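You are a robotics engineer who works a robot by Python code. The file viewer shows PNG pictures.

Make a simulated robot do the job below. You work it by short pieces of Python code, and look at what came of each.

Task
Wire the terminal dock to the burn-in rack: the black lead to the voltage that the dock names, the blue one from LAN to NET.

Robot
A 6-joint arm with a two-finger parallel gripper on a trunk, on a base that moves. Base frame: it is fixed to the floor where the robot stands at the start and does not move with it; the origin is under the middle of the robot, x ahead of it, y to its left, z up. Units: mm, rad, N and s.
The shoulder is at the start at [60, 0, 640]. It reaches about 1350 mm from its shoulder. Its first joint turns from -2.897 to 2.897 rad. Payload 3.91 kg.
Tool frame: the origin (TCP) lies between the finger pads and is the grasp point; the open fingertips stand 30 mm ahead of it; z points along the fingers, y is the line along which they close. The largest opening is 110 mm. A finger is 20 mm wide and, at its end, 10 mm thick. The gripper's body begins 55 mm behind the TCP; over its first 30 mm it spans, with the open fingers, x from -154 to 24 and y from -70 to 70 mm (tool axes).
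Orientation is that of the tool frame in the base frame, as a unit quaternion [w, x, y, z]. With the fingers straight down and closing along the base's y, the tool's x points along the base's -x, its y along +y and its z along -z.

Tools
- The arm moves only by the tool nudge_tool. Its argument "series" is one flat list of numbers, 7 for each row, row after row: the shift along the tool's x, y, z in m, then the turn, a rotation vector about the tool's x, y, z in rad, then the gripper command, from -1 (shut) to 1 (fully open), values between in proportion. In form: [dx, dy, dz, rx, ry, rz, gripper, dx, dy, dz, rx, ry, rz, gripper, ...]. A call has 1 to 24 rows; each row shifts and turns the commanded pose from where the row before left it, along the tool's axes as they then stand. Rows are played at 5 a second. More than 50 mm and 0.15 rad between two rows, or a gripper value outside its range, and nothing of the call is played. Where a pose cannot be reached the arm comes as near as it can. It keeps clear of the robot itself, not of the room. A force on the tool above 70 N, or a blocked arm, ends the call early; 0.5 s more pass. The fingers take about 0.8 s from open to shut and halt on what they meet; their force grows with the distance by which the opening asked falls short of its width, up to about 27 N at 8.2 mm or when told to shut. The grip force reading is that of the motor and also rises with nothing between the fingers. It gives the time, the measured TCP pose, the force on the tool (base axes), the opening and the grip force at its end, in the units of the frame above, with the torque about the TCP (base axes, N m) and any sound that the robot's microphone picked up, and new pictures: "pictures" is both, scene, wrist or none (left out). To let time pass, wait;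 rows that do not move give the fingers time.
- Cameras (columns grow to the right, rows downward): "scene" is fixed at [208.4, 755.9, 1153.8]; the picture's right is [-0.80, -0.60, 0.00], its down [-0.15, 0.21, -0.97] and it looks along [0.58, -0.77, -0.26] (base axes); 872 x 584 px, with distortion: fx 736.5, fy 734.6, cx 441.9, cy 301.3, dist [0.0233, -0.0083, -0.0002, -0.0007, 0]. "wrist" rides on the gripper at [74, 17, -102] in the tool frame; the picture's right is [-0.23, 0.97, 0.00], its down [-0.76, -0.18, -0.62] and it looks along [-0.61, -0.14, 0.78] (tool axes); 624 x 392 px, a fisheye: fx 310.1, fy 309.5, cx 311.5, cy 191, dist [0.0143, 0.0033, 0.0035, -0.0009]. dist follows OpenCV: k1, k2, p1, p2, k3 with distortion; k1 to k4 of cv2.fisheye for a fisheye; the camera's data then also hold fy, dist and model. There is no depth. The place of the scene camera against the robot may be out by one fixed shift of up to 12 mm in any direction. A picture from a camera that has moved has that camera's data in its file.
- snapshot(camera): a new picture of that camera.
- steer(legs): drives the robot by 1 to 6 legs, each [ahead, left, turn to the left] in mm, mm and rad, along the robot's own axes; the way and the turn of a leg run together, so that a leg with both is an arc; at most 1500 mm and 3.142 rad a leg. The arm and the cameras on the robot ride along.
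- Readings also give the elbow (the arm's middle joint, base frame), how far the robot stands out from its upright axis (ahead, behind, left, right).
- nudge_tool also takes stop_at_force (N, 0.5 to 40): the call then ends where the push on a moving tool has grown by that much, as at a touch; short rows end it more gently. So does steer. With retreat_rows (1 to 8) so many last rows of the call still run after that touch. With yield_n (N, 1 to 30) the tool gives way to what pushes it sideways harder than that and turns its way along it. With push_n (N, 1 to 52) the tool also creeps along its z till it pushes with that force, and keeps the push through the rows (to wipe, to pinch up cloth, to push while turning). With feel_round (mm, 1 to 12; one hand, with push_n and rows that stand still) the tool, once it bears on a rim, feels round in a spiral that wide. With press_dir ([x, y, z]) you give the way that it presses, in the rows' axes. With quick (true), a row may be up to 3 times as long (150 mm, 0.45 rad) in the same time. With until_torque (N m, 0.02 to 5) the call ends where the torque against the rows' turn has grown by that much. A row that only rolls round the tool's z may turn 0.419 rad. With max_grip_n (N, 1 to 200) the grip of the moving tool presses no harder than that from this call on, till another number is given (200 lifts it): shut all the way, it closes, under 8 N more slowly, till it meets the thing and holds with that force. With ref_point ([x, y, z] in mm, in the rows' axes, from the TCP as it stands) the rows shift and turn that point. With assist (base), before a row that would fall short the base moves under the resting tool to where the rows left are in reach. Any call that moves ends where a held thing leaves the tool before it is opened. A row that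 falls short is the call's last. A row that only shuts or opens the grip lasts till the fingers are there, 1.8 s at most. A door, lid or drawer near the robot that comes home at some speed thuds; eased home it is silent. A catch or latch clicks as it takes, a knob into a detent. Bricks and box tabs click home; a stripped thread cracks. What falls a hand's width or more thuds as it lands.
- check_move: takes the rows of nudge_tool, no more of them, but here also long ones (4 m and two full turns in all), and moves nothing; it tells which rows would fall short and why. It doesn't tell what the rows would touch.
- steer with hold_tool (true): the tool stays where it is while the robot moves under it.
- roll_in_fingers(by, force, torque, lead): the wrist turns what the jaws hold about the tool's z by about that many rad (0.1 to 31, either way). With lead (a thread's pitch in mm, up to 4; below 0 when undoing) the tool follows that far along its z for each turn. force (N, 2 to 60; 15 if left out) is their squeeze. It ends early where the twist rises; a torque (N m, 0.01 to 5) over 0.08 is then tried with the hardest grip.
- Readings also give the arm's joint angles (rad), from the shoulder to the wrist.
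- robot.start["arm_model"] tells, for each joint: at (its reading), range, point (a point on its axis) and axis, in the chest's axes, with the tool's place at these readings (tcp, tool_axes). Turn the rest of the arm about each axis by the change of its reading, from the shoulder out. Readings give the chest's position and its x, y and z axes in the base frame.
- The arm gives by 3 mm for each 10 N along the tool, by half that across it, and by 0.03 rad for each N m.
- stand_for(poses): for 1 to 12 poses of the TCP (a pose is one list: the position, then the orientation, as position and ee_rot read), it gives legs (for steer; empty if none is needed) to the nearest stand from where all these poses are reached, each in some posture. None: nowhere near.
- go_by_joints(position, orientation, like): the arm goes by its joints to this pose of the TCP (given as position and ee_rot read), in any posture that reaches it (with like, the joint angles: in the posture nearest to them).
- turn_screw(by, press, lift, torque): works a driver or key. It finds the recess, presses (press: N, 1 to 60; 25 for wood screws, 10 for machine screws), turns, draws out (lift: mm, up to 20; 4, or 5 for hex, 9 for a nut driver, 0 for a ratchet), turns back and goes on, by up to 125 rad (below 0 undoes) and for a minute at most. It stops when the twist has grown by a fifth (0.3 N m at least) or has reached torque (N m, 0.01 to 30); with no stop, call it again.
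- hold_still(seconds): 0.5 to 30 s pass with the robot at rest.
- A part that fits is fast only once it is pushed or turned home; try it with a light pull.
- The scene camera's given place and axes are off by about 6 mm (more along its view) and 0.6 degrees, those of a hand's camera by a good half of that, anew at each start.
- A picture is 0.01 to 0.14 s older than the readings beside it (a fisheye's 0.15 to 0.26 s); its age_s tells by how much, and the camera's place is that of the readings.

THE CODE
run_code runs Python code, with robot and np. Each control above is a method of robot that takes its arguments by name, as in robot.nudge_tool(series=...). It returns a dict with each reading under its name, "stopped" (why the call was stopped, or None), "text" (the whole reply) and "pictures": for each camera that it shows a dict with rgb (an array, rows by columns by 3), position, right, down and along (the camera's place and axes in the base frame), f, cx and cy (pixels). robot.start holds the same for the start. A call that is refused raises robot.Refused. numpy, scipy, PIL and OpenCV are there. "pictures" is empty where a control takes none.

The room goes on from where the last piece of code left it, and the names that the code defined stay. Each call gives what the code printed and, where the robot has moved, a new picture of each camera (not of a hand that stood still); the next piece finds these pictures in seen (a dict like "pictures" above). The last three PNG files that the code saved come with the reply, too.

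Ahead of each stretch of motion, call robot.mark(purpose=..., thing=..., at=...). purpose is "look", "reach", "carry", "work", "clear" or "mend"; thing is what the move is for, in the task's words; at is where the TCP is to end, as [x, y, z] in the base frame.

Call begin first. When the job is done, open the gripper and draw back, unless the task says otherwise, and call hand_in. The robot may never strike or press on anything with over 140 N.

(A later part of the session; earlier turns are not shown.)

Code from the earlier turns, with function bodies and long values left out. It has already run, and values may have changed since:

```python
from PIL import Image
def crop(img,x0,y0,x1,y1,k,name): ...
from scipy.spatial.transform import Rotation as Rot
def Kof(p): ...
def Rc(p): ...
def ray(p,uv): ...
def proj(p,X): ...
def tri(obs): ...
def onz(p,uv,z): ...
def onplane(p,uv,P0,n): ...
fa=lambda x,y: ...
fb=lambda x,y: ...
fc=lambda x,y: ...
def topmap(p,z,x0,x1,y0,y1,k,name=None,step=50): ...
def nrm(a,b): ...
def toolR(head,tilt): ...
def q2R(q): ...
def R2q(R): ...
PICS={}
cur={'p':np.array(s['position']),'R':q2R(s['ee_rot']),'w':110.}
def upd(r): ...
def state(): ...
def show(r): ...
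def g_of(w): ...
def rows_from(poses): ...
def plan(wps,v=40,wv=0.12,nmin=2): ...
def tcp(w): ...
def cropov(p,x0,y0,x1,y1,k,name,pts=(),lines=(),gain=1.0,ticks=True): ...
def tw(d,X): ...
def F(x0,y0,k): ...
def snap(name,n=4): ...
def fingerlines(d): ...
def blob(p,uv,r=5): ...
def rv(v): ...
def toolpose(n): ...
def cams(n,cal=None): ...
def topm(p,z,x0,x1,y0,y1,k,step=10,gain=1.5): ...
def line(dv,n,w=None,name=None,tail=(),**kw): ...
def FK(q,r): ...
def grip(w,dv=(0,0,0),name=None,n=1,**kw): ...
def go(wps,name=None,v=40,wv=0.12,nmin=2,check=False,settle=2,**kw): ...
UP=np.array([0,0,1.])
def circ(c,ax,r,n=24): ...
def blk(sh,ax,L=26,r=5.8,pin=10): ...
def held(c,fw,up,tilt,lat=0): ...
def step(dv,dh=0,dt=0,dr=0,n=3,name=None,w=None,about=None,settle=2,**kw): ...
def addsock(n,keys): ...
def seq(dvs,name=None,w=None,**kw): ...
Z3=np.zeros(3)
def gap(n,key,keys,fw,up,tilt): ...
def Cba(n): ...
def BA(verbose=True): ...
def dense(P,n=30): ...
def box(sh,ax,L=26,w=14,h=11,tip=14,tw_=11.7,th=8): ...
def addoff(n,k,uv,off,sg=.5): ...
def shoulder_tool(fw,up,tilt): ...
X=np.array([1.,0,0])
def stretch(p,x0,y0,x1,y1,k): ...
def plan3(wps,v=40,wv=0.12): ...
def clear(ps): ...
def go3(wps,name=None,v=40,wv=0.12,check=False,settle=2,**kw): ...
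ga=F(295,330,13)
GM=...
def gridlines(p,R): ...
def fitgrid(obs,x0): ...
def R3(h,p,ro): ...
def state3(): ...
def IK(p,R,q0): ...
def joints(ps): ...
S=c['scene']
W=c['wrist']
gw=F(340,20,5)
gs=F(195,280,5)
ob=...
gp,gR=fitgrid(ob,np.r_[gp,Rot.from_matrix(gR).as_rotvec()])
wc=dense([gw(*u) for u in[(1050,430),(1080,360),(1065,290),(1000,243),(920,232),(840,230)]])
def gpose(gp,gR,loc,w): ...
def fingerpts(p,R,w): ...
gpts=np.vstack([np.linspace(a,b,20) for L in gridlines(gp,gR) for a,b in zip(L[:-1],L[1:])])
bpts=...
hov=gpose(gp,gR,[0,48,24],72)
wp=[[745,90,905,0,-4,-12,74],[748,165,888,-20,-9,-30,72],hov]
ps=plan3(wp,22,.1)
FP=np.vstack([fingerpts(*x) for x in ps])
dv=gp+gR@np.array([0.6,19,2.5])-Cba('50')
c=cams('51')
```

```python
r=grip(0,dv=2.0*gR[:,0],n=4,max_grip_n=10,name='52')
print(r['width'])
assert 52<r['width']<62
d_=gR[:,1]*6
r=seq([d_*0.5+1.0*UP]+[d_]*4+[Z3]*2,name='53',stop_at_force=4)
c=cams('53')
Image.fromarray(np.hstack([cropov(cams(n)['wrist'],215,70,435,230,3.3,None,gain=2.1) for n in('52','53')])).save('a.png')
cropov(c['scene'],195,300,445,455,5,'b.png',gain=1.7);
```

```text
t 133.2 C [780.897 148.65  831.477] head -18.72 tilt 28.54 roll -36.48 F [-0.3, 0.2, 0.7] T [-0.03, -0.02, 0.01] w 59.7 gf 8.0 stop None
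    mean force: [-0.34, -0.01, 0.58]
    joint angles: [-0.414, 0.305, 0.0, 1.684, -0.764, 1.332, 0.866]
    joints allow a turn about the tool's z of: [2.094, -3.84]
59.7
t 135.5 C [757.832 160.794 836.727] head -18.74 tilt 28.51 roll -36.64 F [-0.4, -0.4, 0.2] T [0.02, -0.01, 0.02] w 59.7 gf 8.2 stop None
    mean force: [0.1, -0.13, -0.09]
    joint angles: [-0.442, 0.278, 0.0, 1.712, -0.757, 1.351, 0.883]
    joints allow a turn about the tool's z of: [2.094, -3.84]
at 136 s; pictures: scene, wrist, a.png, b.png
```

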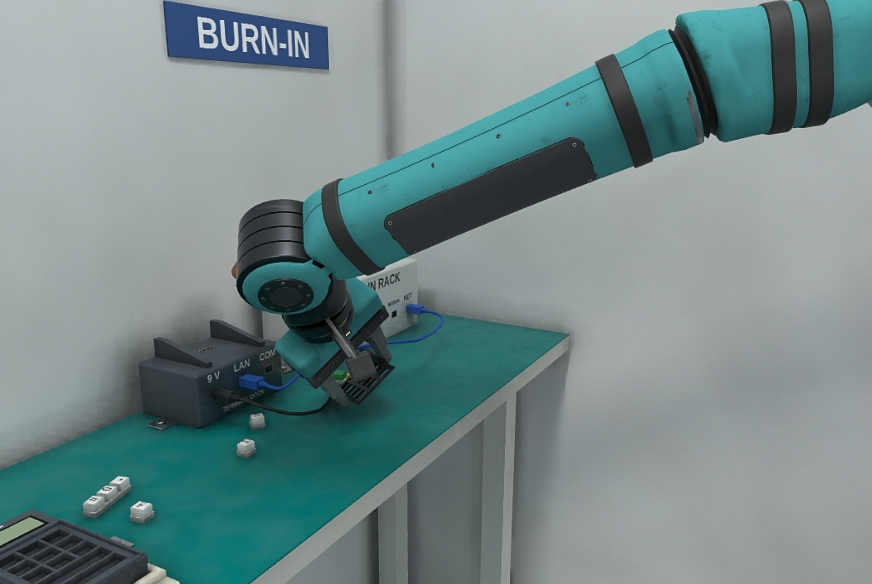

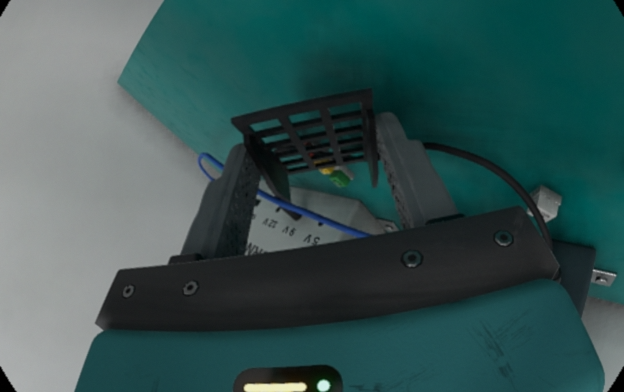

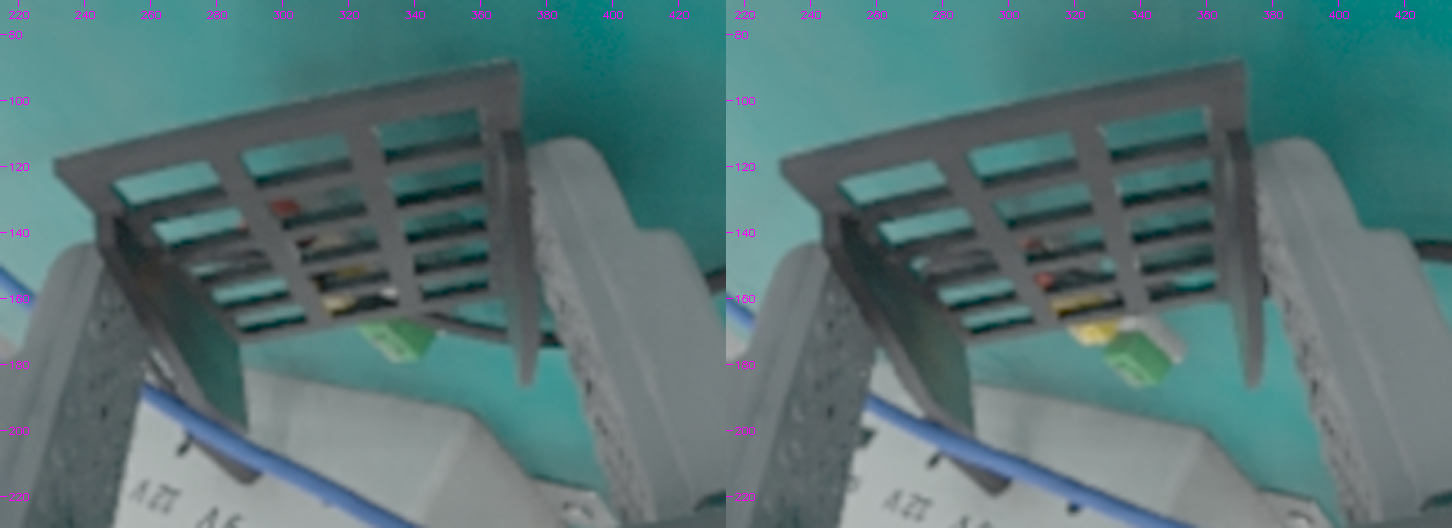

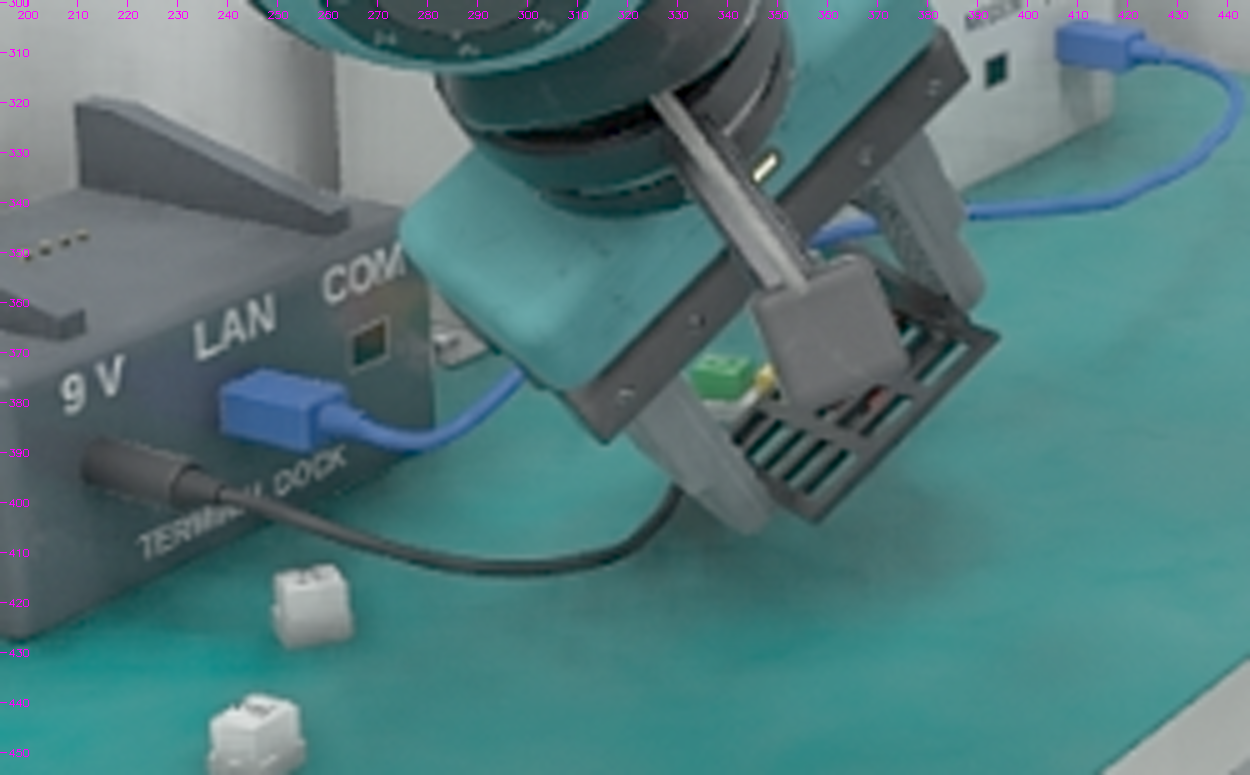

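```python
wp=[[728,180,843,-40,-5,-22,0],[730,200,836,-75,0,-5,0],[746,205.5,816,-88.8,0,0,0]]
robot.mark(purpose='mend',thing='black grid: put it back where it stood',at=tcp([748,205.5,802,-88.8,38]))
go3(wp,check=True,v=16,wv=.09)
r=go3(wp,'54',v=16,wv=.09)
c=cams('54');c52=cams('52')
gRt=c52['R'].T@gR;gpt=c52['R'].T@(gp+0.6*gR[:,0]-c52['p']);gpt[1]=0
gp2=tw(c,gpt);gR2=c['R']@gRt;print(gp2,Rot.from_matrix(gR2).as_euler('ZYX',degrees=True))
cropov(c['wrist'],190,40,490,230,4.5,'a.png',gain=2.0,lines=gridlines(gp2,gR2))
cropov(c['scene'],195,300,445,455,5,'b.png',gain=1.7,lines=gridlines(gp2,gR2));
```

```text
hull: above bench 55, to side wall 379, to back wall 86
19 every row is in reach
t 140.8 C [745.584 205.92  816.965] head -88.82 tilt 37.79 roll -0.06 F [-0.6, -0.4, -0.3] T [0.01, 0.06, 0.03] w 59.7 gf 8.1 stop None
    mean force: [0.05, 0.0, -0.18]
    joint angles: [-0.464, 0.333, 0.0, 1.642, -0.588, 1.497, 2.159]
    joints allow a turn about the tool's z of: [0.698, -5.061]
  state [745.584 205.92  816.965 -88.822  -0.208  -0.061   0.   ]
[745.984 187.126 814.959] [1.091 0.216 0.258]
at 141 s; pictures: scene, wrist, a.png, b.png
```

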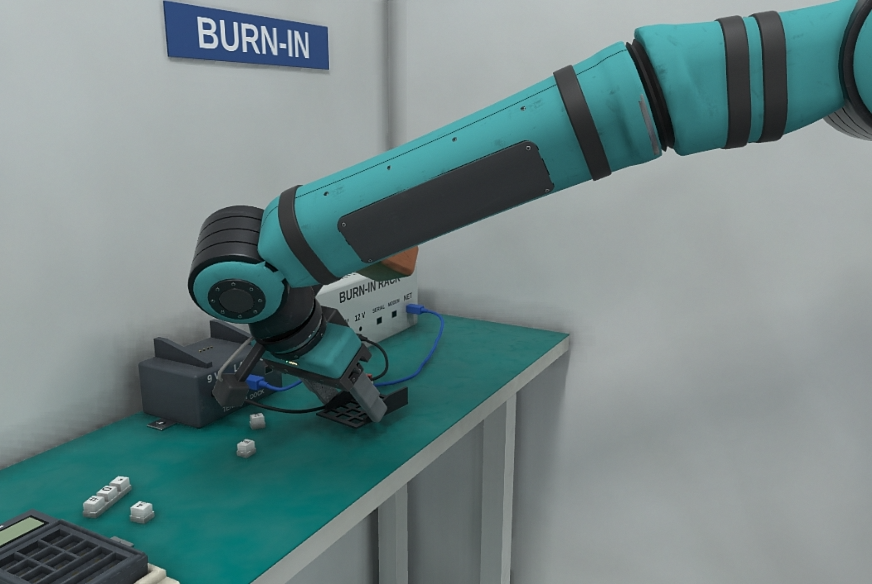

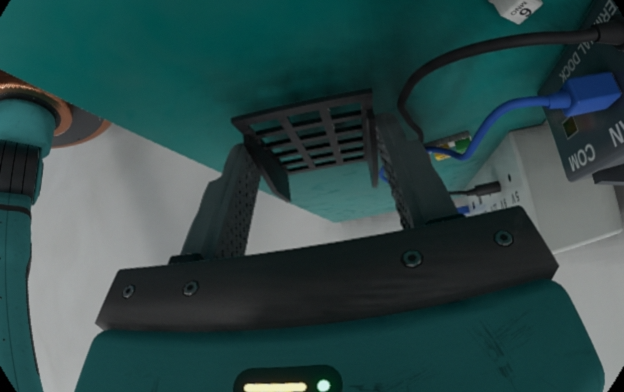

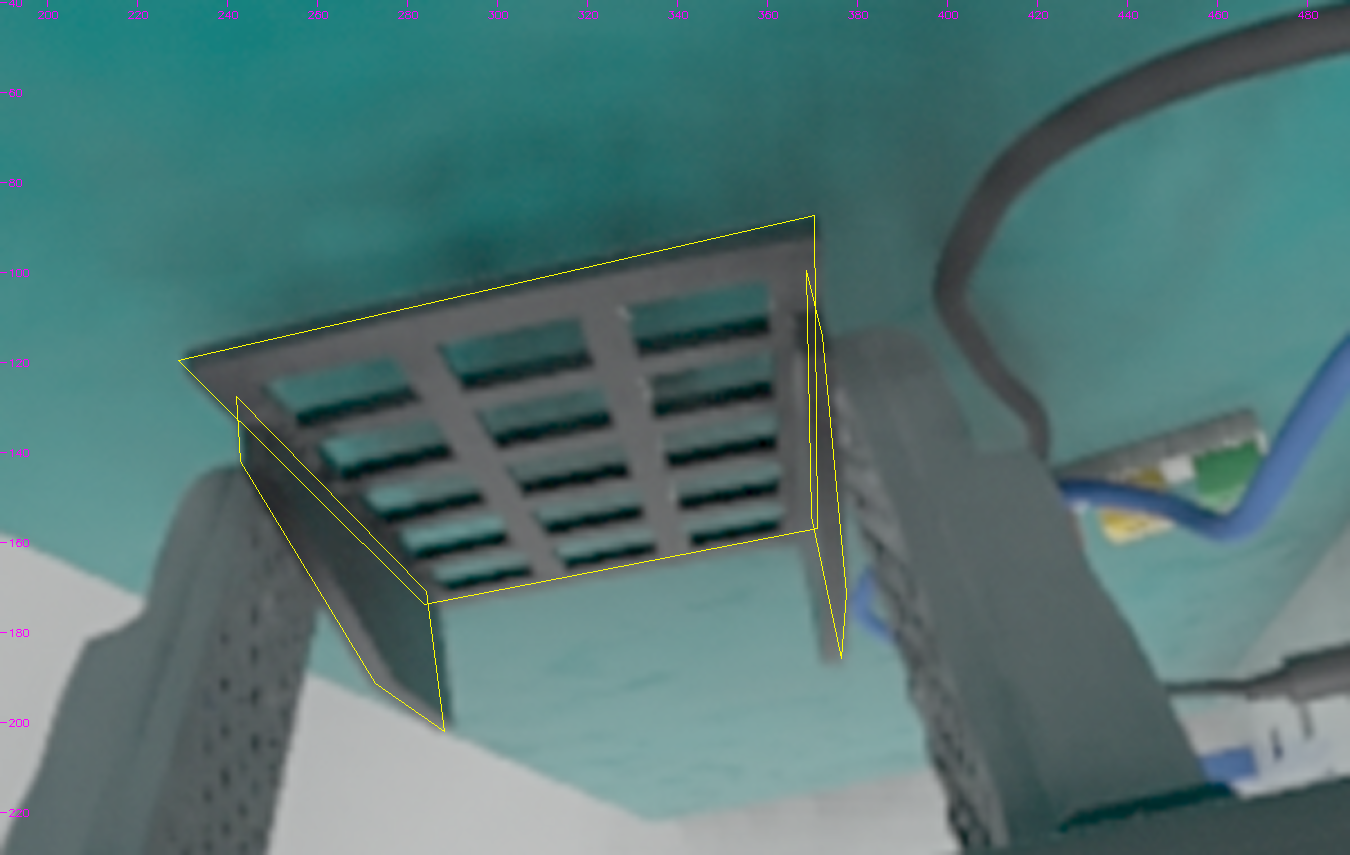

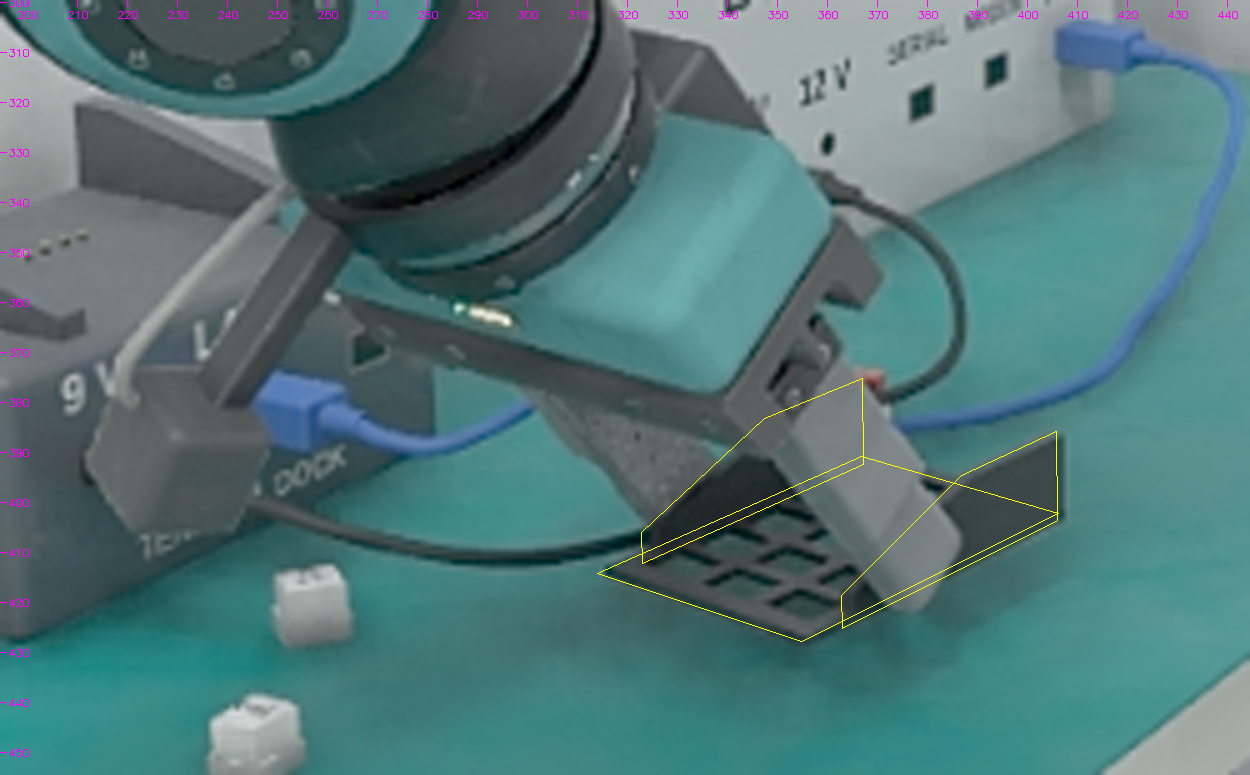

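```python
print(state3())
snap('55')
c=cams('55')
from PIL import Image
Image.fromarray(PICS['55']['scene']['rgb']).save('a.png')
Image.fromarray(PICS['55']['wrist']['rgb']).resize((1248,784)).save('b.png')
```

```text
[745.584 205.92  816.965 -88.822  -0.208  -0.061   0.   ]
at 141 s; pictures: a.png, b.png
```

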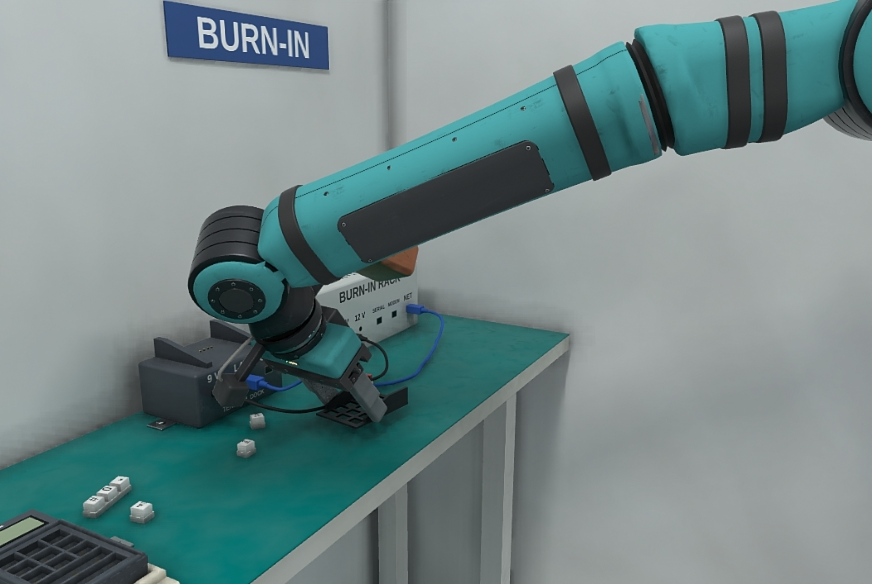

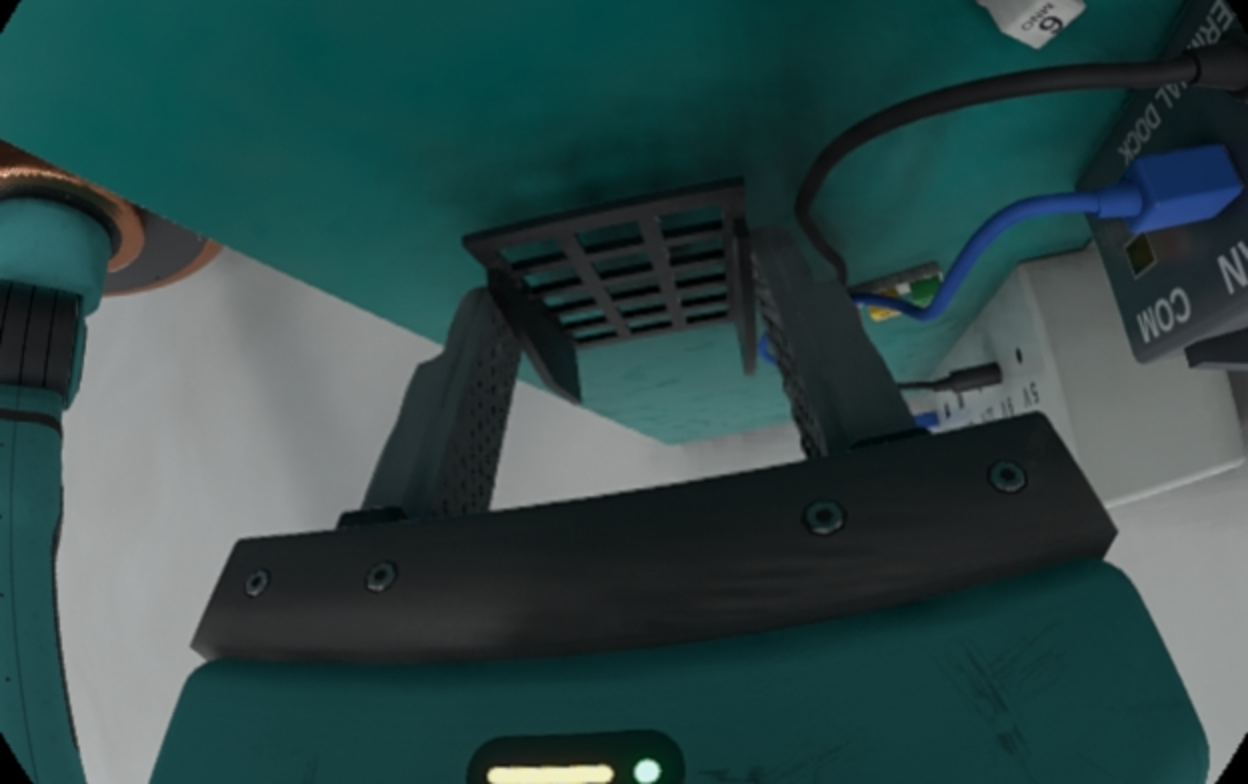

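```python
robot.mark(purpose='mend',thing='keypad grid dragged by the blue lead',at=[float(v) for v in tcp([746.5,205.9,802,-88.8,38])])
r=seq([-4*UP+0.3*X]*3+[-1.2*UP]*5,name='56',stop_at_force=2)
print(r['text']);print(state3())
Image.fromarray(PICS['56']['wrist']['rgb']).resize((1248,784)).save('b.png')
cropov(cams('56')['scene'],200,260,480,480,4,'a.png',gain=1.4)
```

```text
t 143.1 C [747.518 205.362 801.151] head -88.74 tilt 37.72 roll 0.17 F [-0.2, 0.3, -0.6] T [-0.01, -0.03, -0.02] w 59.7 gf 7.8 stop stopped in row 8: the force on the tool changed by as much as was asked; the commanded pose now lies on the row's line, as far along as the tool got
    joint angles: [-0.464, 0.342, 0.0, 1.656, -0.59, 1.475, 2.173]
    joints allow a turn about the tool's z of: [0.698, -5.061]
    stopped in row 8: the force on the tool changed by as much as was asked; the commanded pose now lies on the row's line, as far along as the tool got
time: 143.1
position: [747.2, 215.8, 831.0]
ee_rot: [0.232, 0.662, 0.676, -0.225]
wrist_force: [-0.2, 0.3, -0.6]
ft_torque: [-0.01, -0.03, -0.02]
width: 59.7
grip_force: 7.8
joint angles: [-0.464, 0.342, 0.0, 1.656, -0.59, 1.475, 2.173]
elbow: [277.0, 109.1, 1181.3]
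joints allow a turn about the tool's z of: [0.698, -5.061]
robot x, y, heading: [3.3, 2.2, 0.004]
stands out: [803.0, 305.0, 416.0, 305.0]
chest position: [62.9, 0.8, 639.4]
chest axes: [[1.0, 0.0, -0.0042], [0.0, 1.0, -0.0015], [0.0042, 0.0015, 1.0]]
stopped in row 8: the force on the tool changed by as much as was asked; the commanded pose now lies on the row's line, as far along as the tool got
[747.518 205.362 801.151 -88.742  -0.282   0.17    0.   ]
at 143 s; pictures: scene, wrist, b.png, a.png
```

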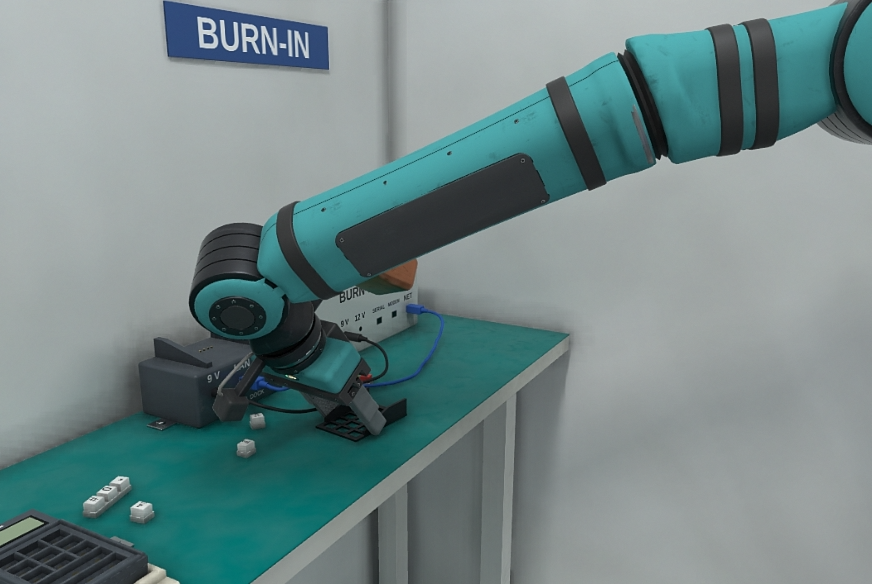

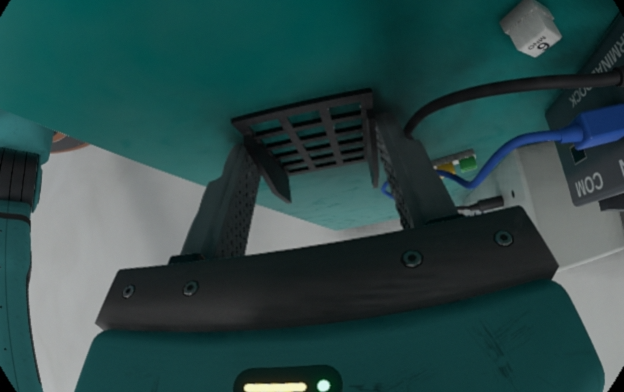

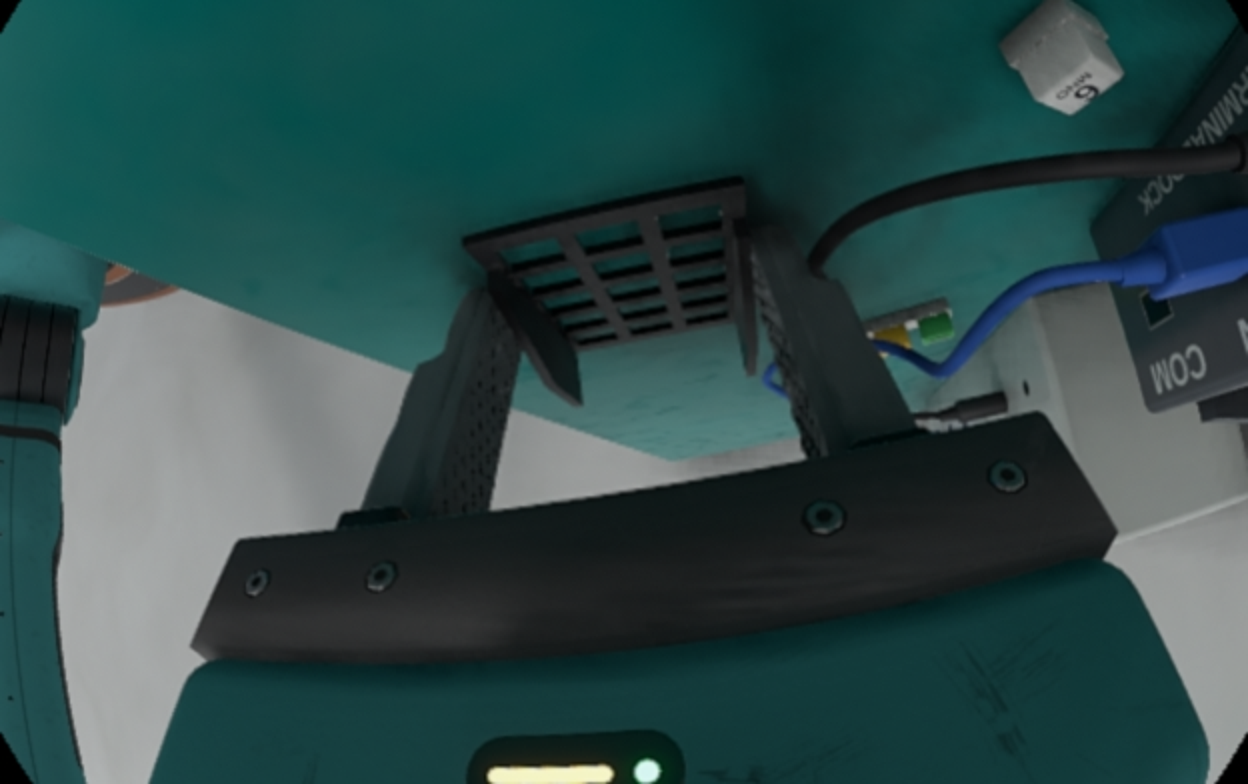

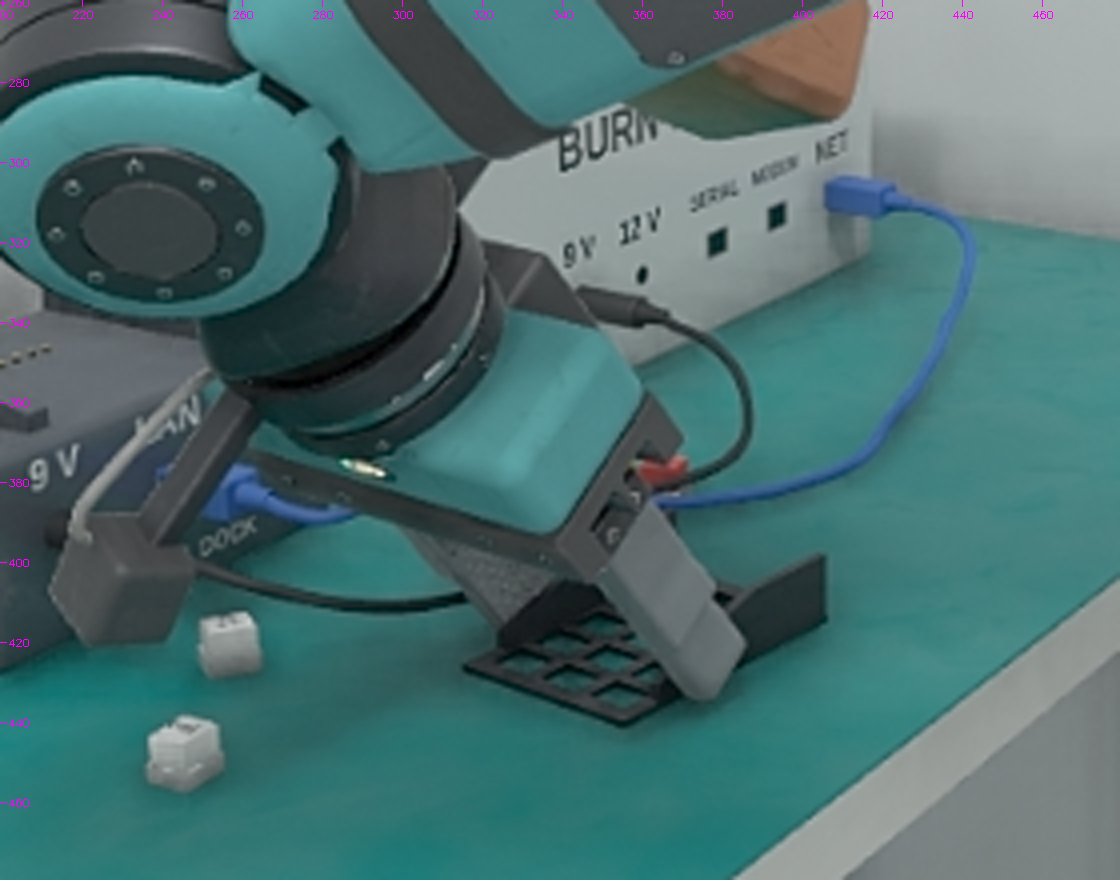

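```python
w0=cur['w'];cur['w']=67
W=[[747,216,845,-88.8,0,0,67],[700,220,930,-75,0,0,90],[560,190,1030,-45,0,0,110]]
go3(W,check=True)
ps=plan3(W,40,0.12)
for p in ps: print(np.round(p[0],1),round(p[2],1))
cur['w']=w0
```

```text
hull: above bench 61, to side wall 386, to back wall 159
13 every row is in reach
[747.2 219.3 842.6] 67.0
[746.9 225.4 866.1] 67.0
[740.  228.5 901.2] 70.8
[720.7 229.9 931.9] 80.9
[697.6 230.2 959.4] 89.9
[672.4 228.3 985.6] 95.8
[ 644.9  223.4 1008.9] 101.0
[ 615.6  216.4 1029.1] 105.2
[ 584.7  207.6 1046.1] 108.2
[ 563.3  201.  1055.6] 109.5
[ 552.5  197.5 1059.8] 110.0
at 143 s; pictures: scene, wrist
```

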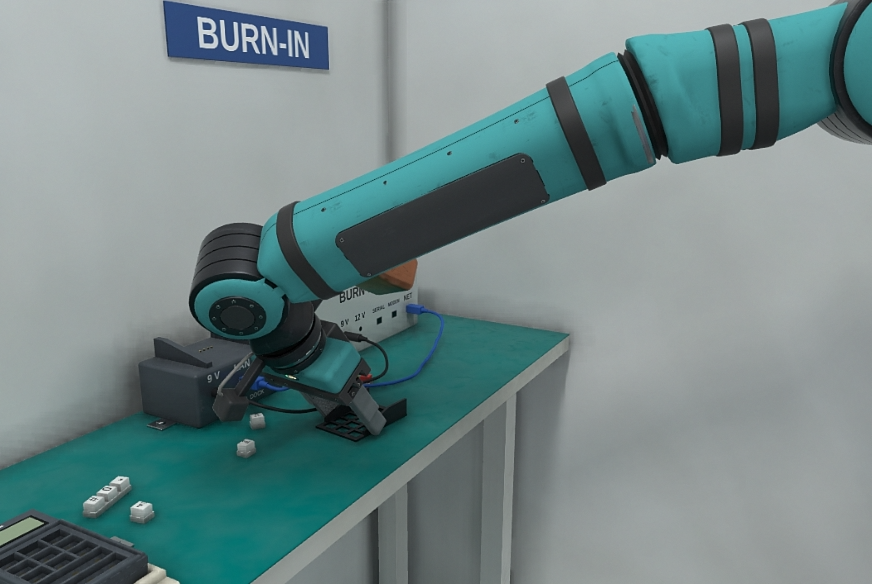

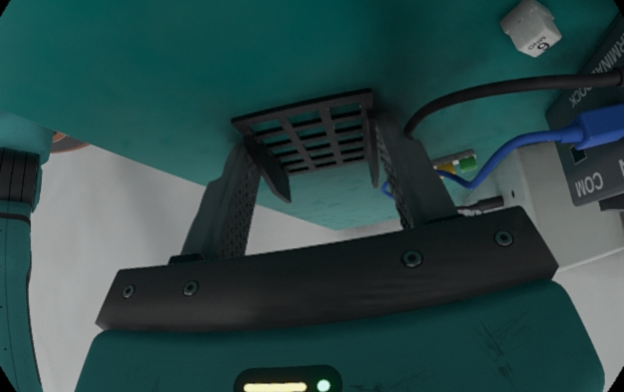

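```python
W=[[747,216,845,-88.8,0,0,67],[710,218,925,-77,0,0,88],[590,190,1025,-48,0,0,110]]
robot.mark(purpose='clear',thing='keypad grid',at=[float(v) for v in tcp([590,190,1025,-48,38])])
r=grip(67,n=0)
if r['width']>63:
    r=go3(W,'57')
    print(r['text'])
    cropov(cams('57')['scene'],120,250,480,480,4,'a.png',gain=1.4)
    cropov(cams('0')['scene'],120,250,480,480,4,'c.png',gain=1.4)
    Image.fromarray(PICS['57']['wrist']['rgb']).resize((1248,784)).save('b.png')
```

```text
t 143.6 C [746.228 205.461 801.951] head -88.80 tilt 37.72 roll 0.02 F [-0.3, 0.2, -0.6] T [0.03, -0.02, 0.03] w 66.9 gf 0.1 stop None
    mean force: [-0.12, -0.09, -0.19]
    joint angles: [-0.464, 0.342, 0.0, 1.655, -0.59, 1.478, 2.173]
    joints allow a turn about the tool's z of: [0.698, -5.061]
t 146.3 C [ 591.061  189.659 1023.14 ] head -47.83 tilt 38.20 roll -0.05 F [0.6, -0.9, 0.1] T [0.01, 0.01, 0.02] w 110.1 gf 0.0 stop None
    mean force: [-0.15, 0.09, 0.07]
    joint angles: [-0.588, -0.12, 0.0, 1.808, -0.672, 1.386, 1.529]
    joints allow a turn about the tool's z of: [1.396, -4.538]
  state [ 591.061  189.659 1023.14   -47.83     0.198   -0.045  110.   ]
time: 146.3
position: [583.9, 197.6, 1052.9]
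ee_rot: [0.299, 0.383, 0.864, -0.133]
wrist_force: [0.6, -0.9, 0.1]
mean force: [-0.15, 0.09, 0.07]
ft_torque: [0.01, 0.01, 0.02]
width: 110.1
grip_force: 0.0
joint angles: [-0.588, -0.12, 0.0, 1.808, -0.672, 1.386, 1.529]
elbow: [40.2, -14.0, 1234.9]
joints allow a turn about the tool's z of: [1.396, -4.538]
robot x, y, heading: [3.3, 2.2, 0.004]
stands out: [649.0, 305.0, 366.0, 305.0]
chest position: [61.0, -0.4, 638.5]
chest axes: [[1.0, 0.0, -0.0022], [0.0, 1.0, -0.0008], [0.0022, 0.0008, 1.0]]
at 146 s; pictures: scene, wrist, a.png, c.png, b.png
```

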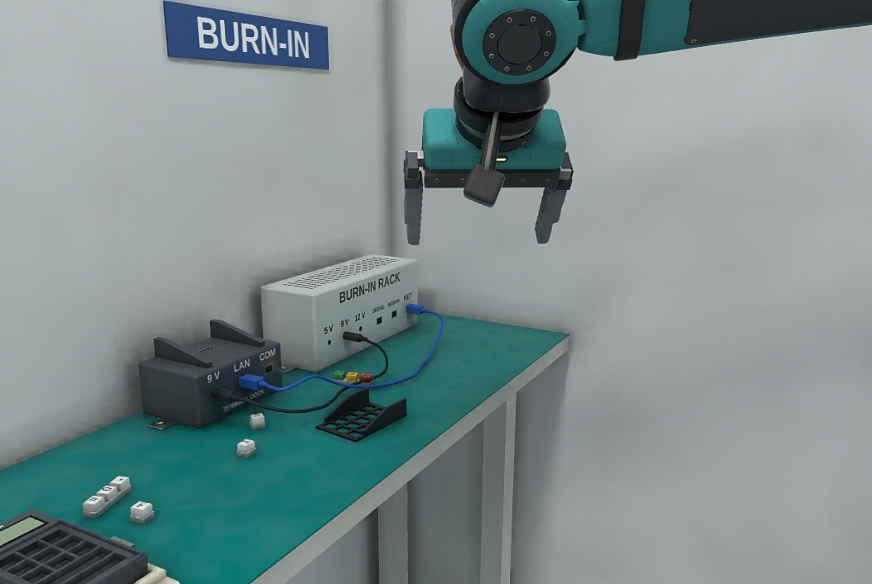

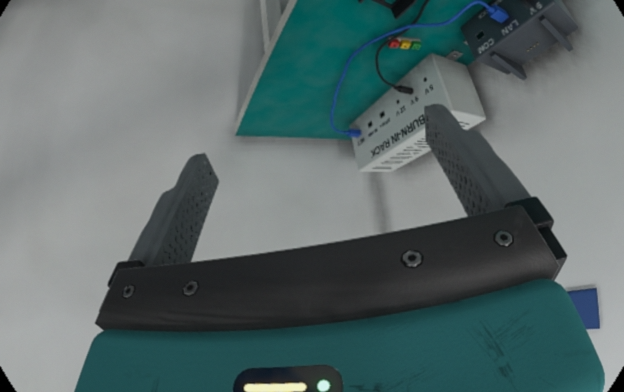

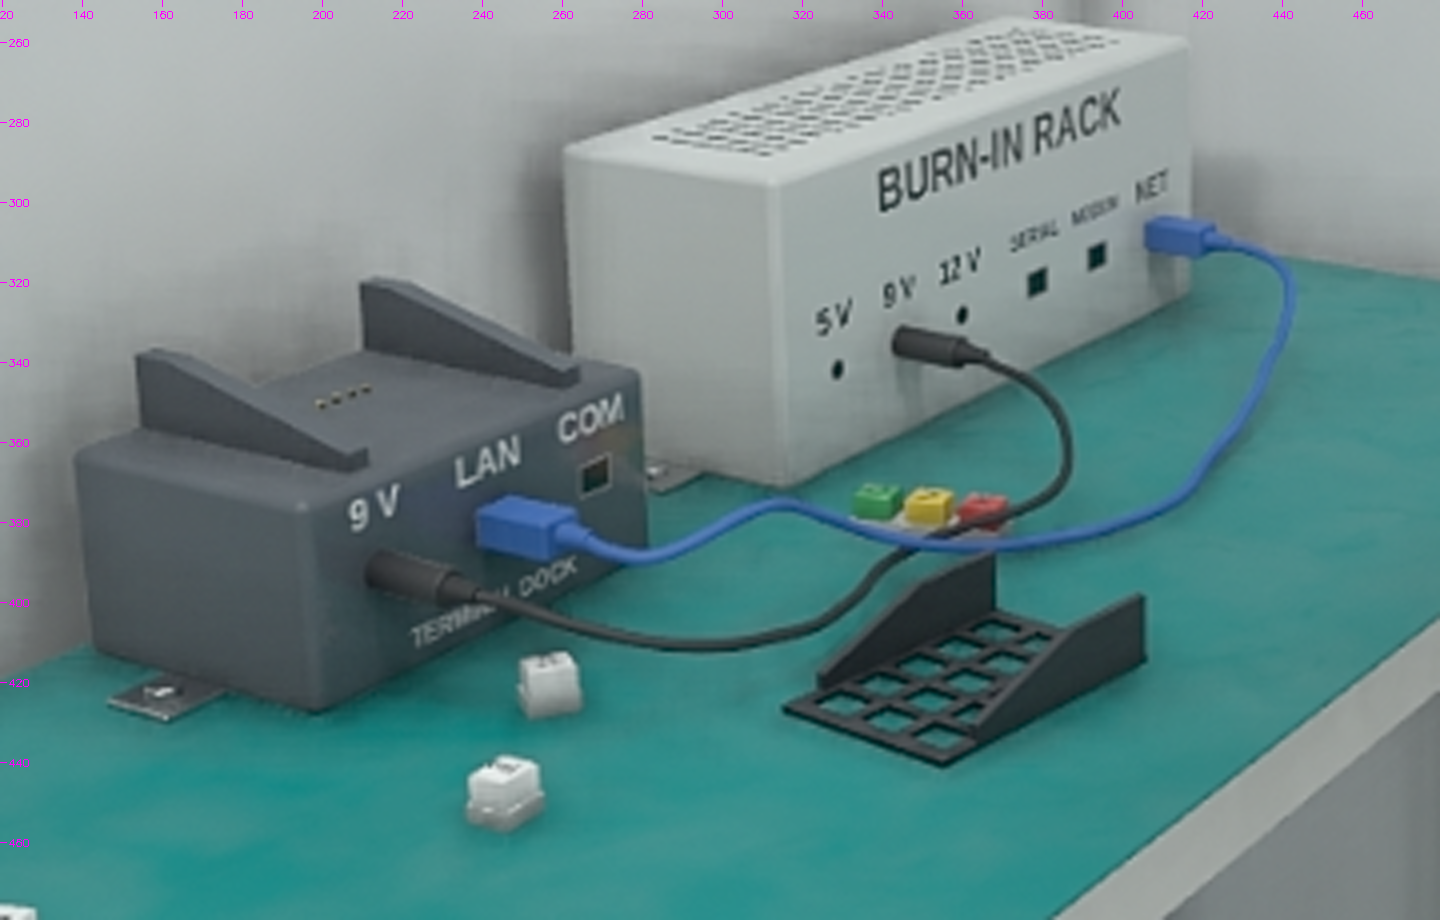

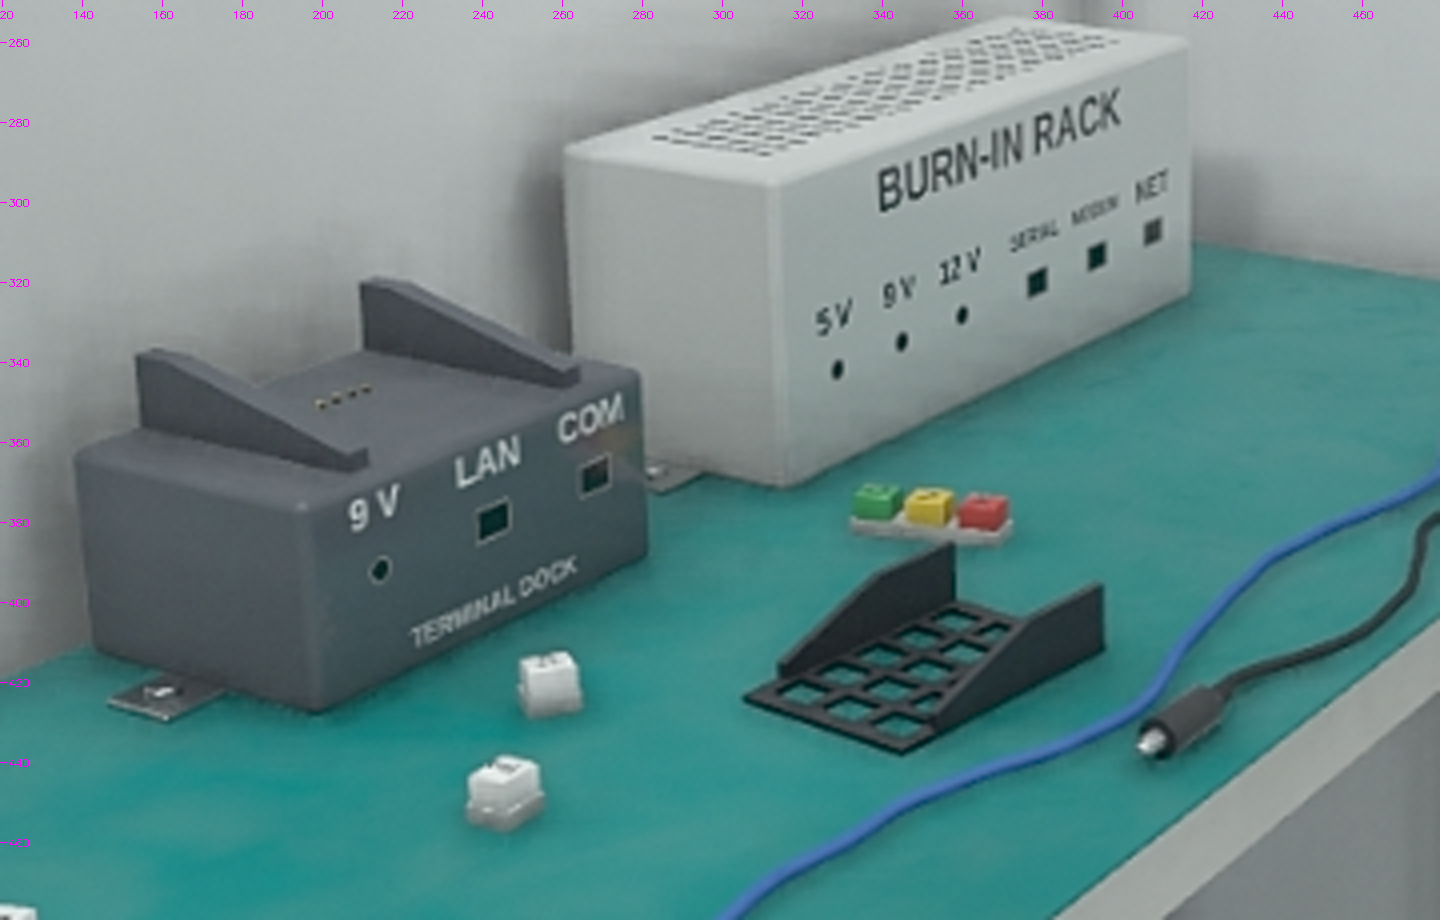

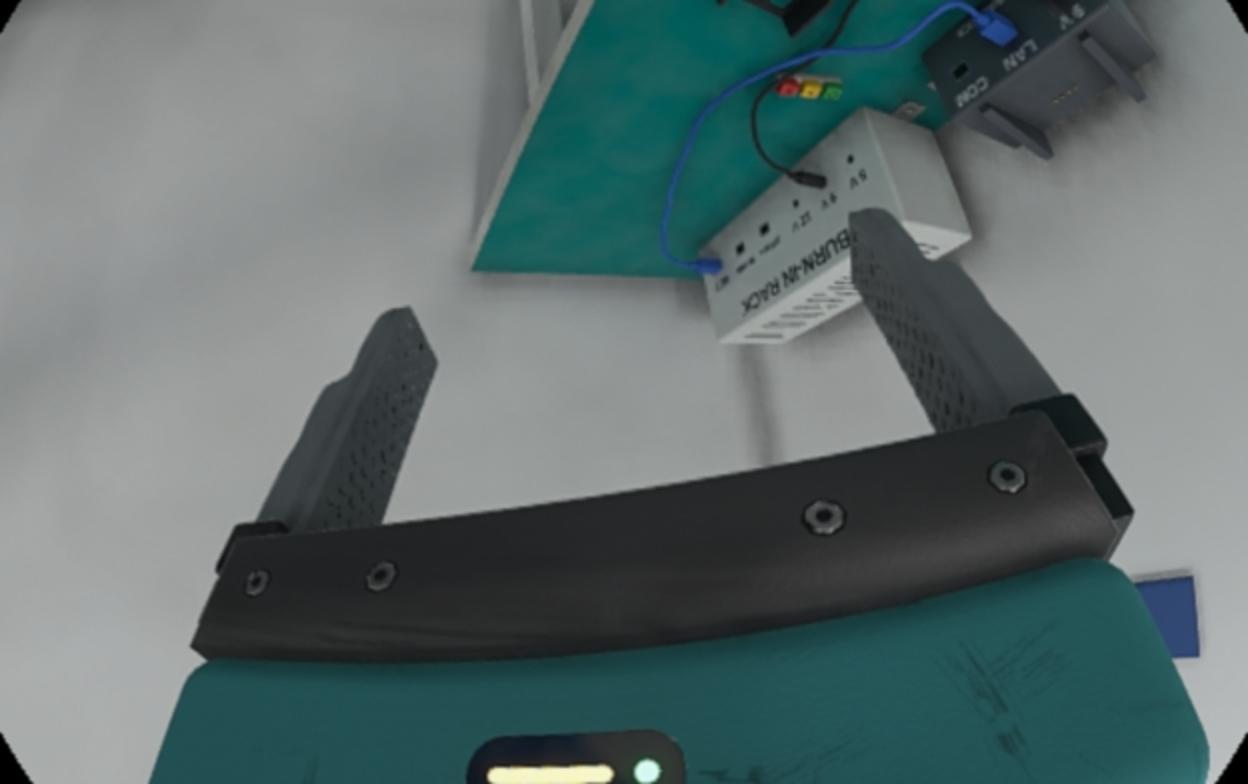

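```python
snap('58',8)
c1=cams('58')['scene'];c0=cams('0')['scene']
f=lambda u,v:np.array([120+(u+.5)/4-.5,250+(v+.5)/4-.5])
A0=[onz(c0,f(*p),801) for p in[(744,697),(902,751)]];A1=[onz(c1,f(*p),801) for p in[(783,708),(944,764)]]
print('shift',np.round(np.array(A1)-np.array(A0),1))
for A in (A0,A1): d=A[0]-A[1];print('yaw',np.degrees(np.arctan2(d[1],d[0])))
a=c1['rgb'].astype(float);b=c0['rgb'].astype(float)
a*=np.median(b,(0,1))/np.median(a,(0,1))
Image.fromarray(np.clip(np.abs(a-b)*4,0,255).astype(np.uint8)).save('c.png')
tiles=[cropov(c1,x,y,x+50,y+36,12,None,gain=g,ticks=False) for x,y,g in[(200,376,1.8),(228,362,1.5),(328,318,1.4),(392,290,1.3)]]
Image.fromarray(np.vstack([np.hstack(tiles[:2]),np.hstack(tiles[2:])])).save('a.png')
```

```text
shift [[-14.   -1.5   0. ]
 [-14.4  -1.    0. ]]
yaw 1.5312867965099615
yaw 1.0724114818287422
at 146 s; pictures: c.png, a.png
```

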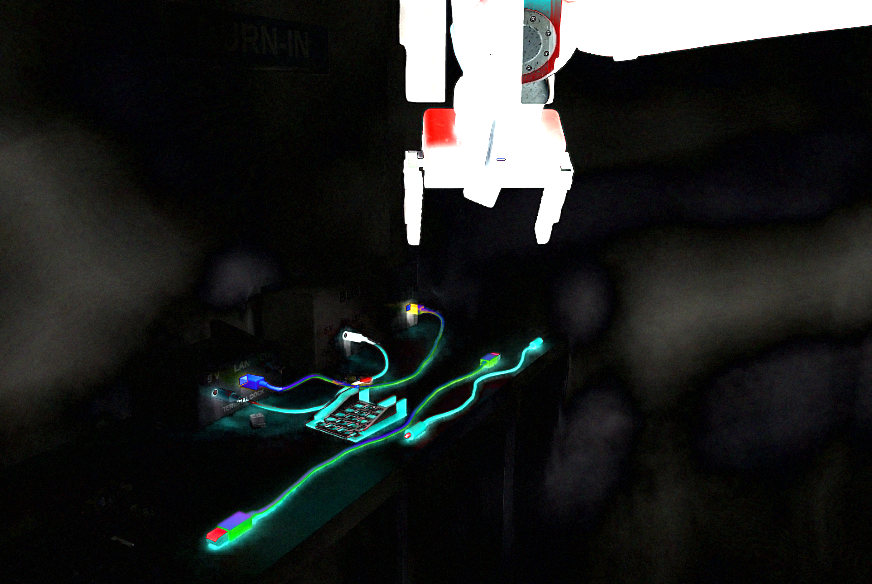

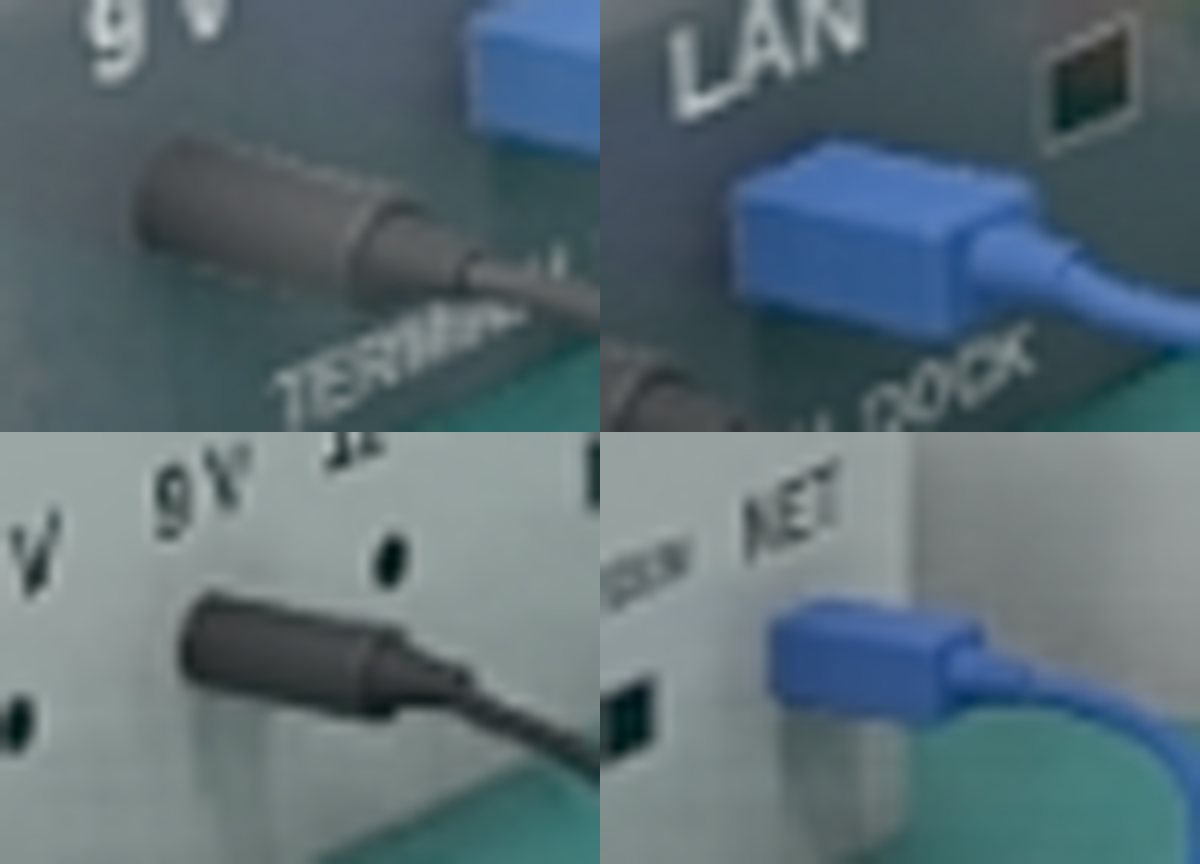

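Request:
hand_in()

```text
Handed in.
```

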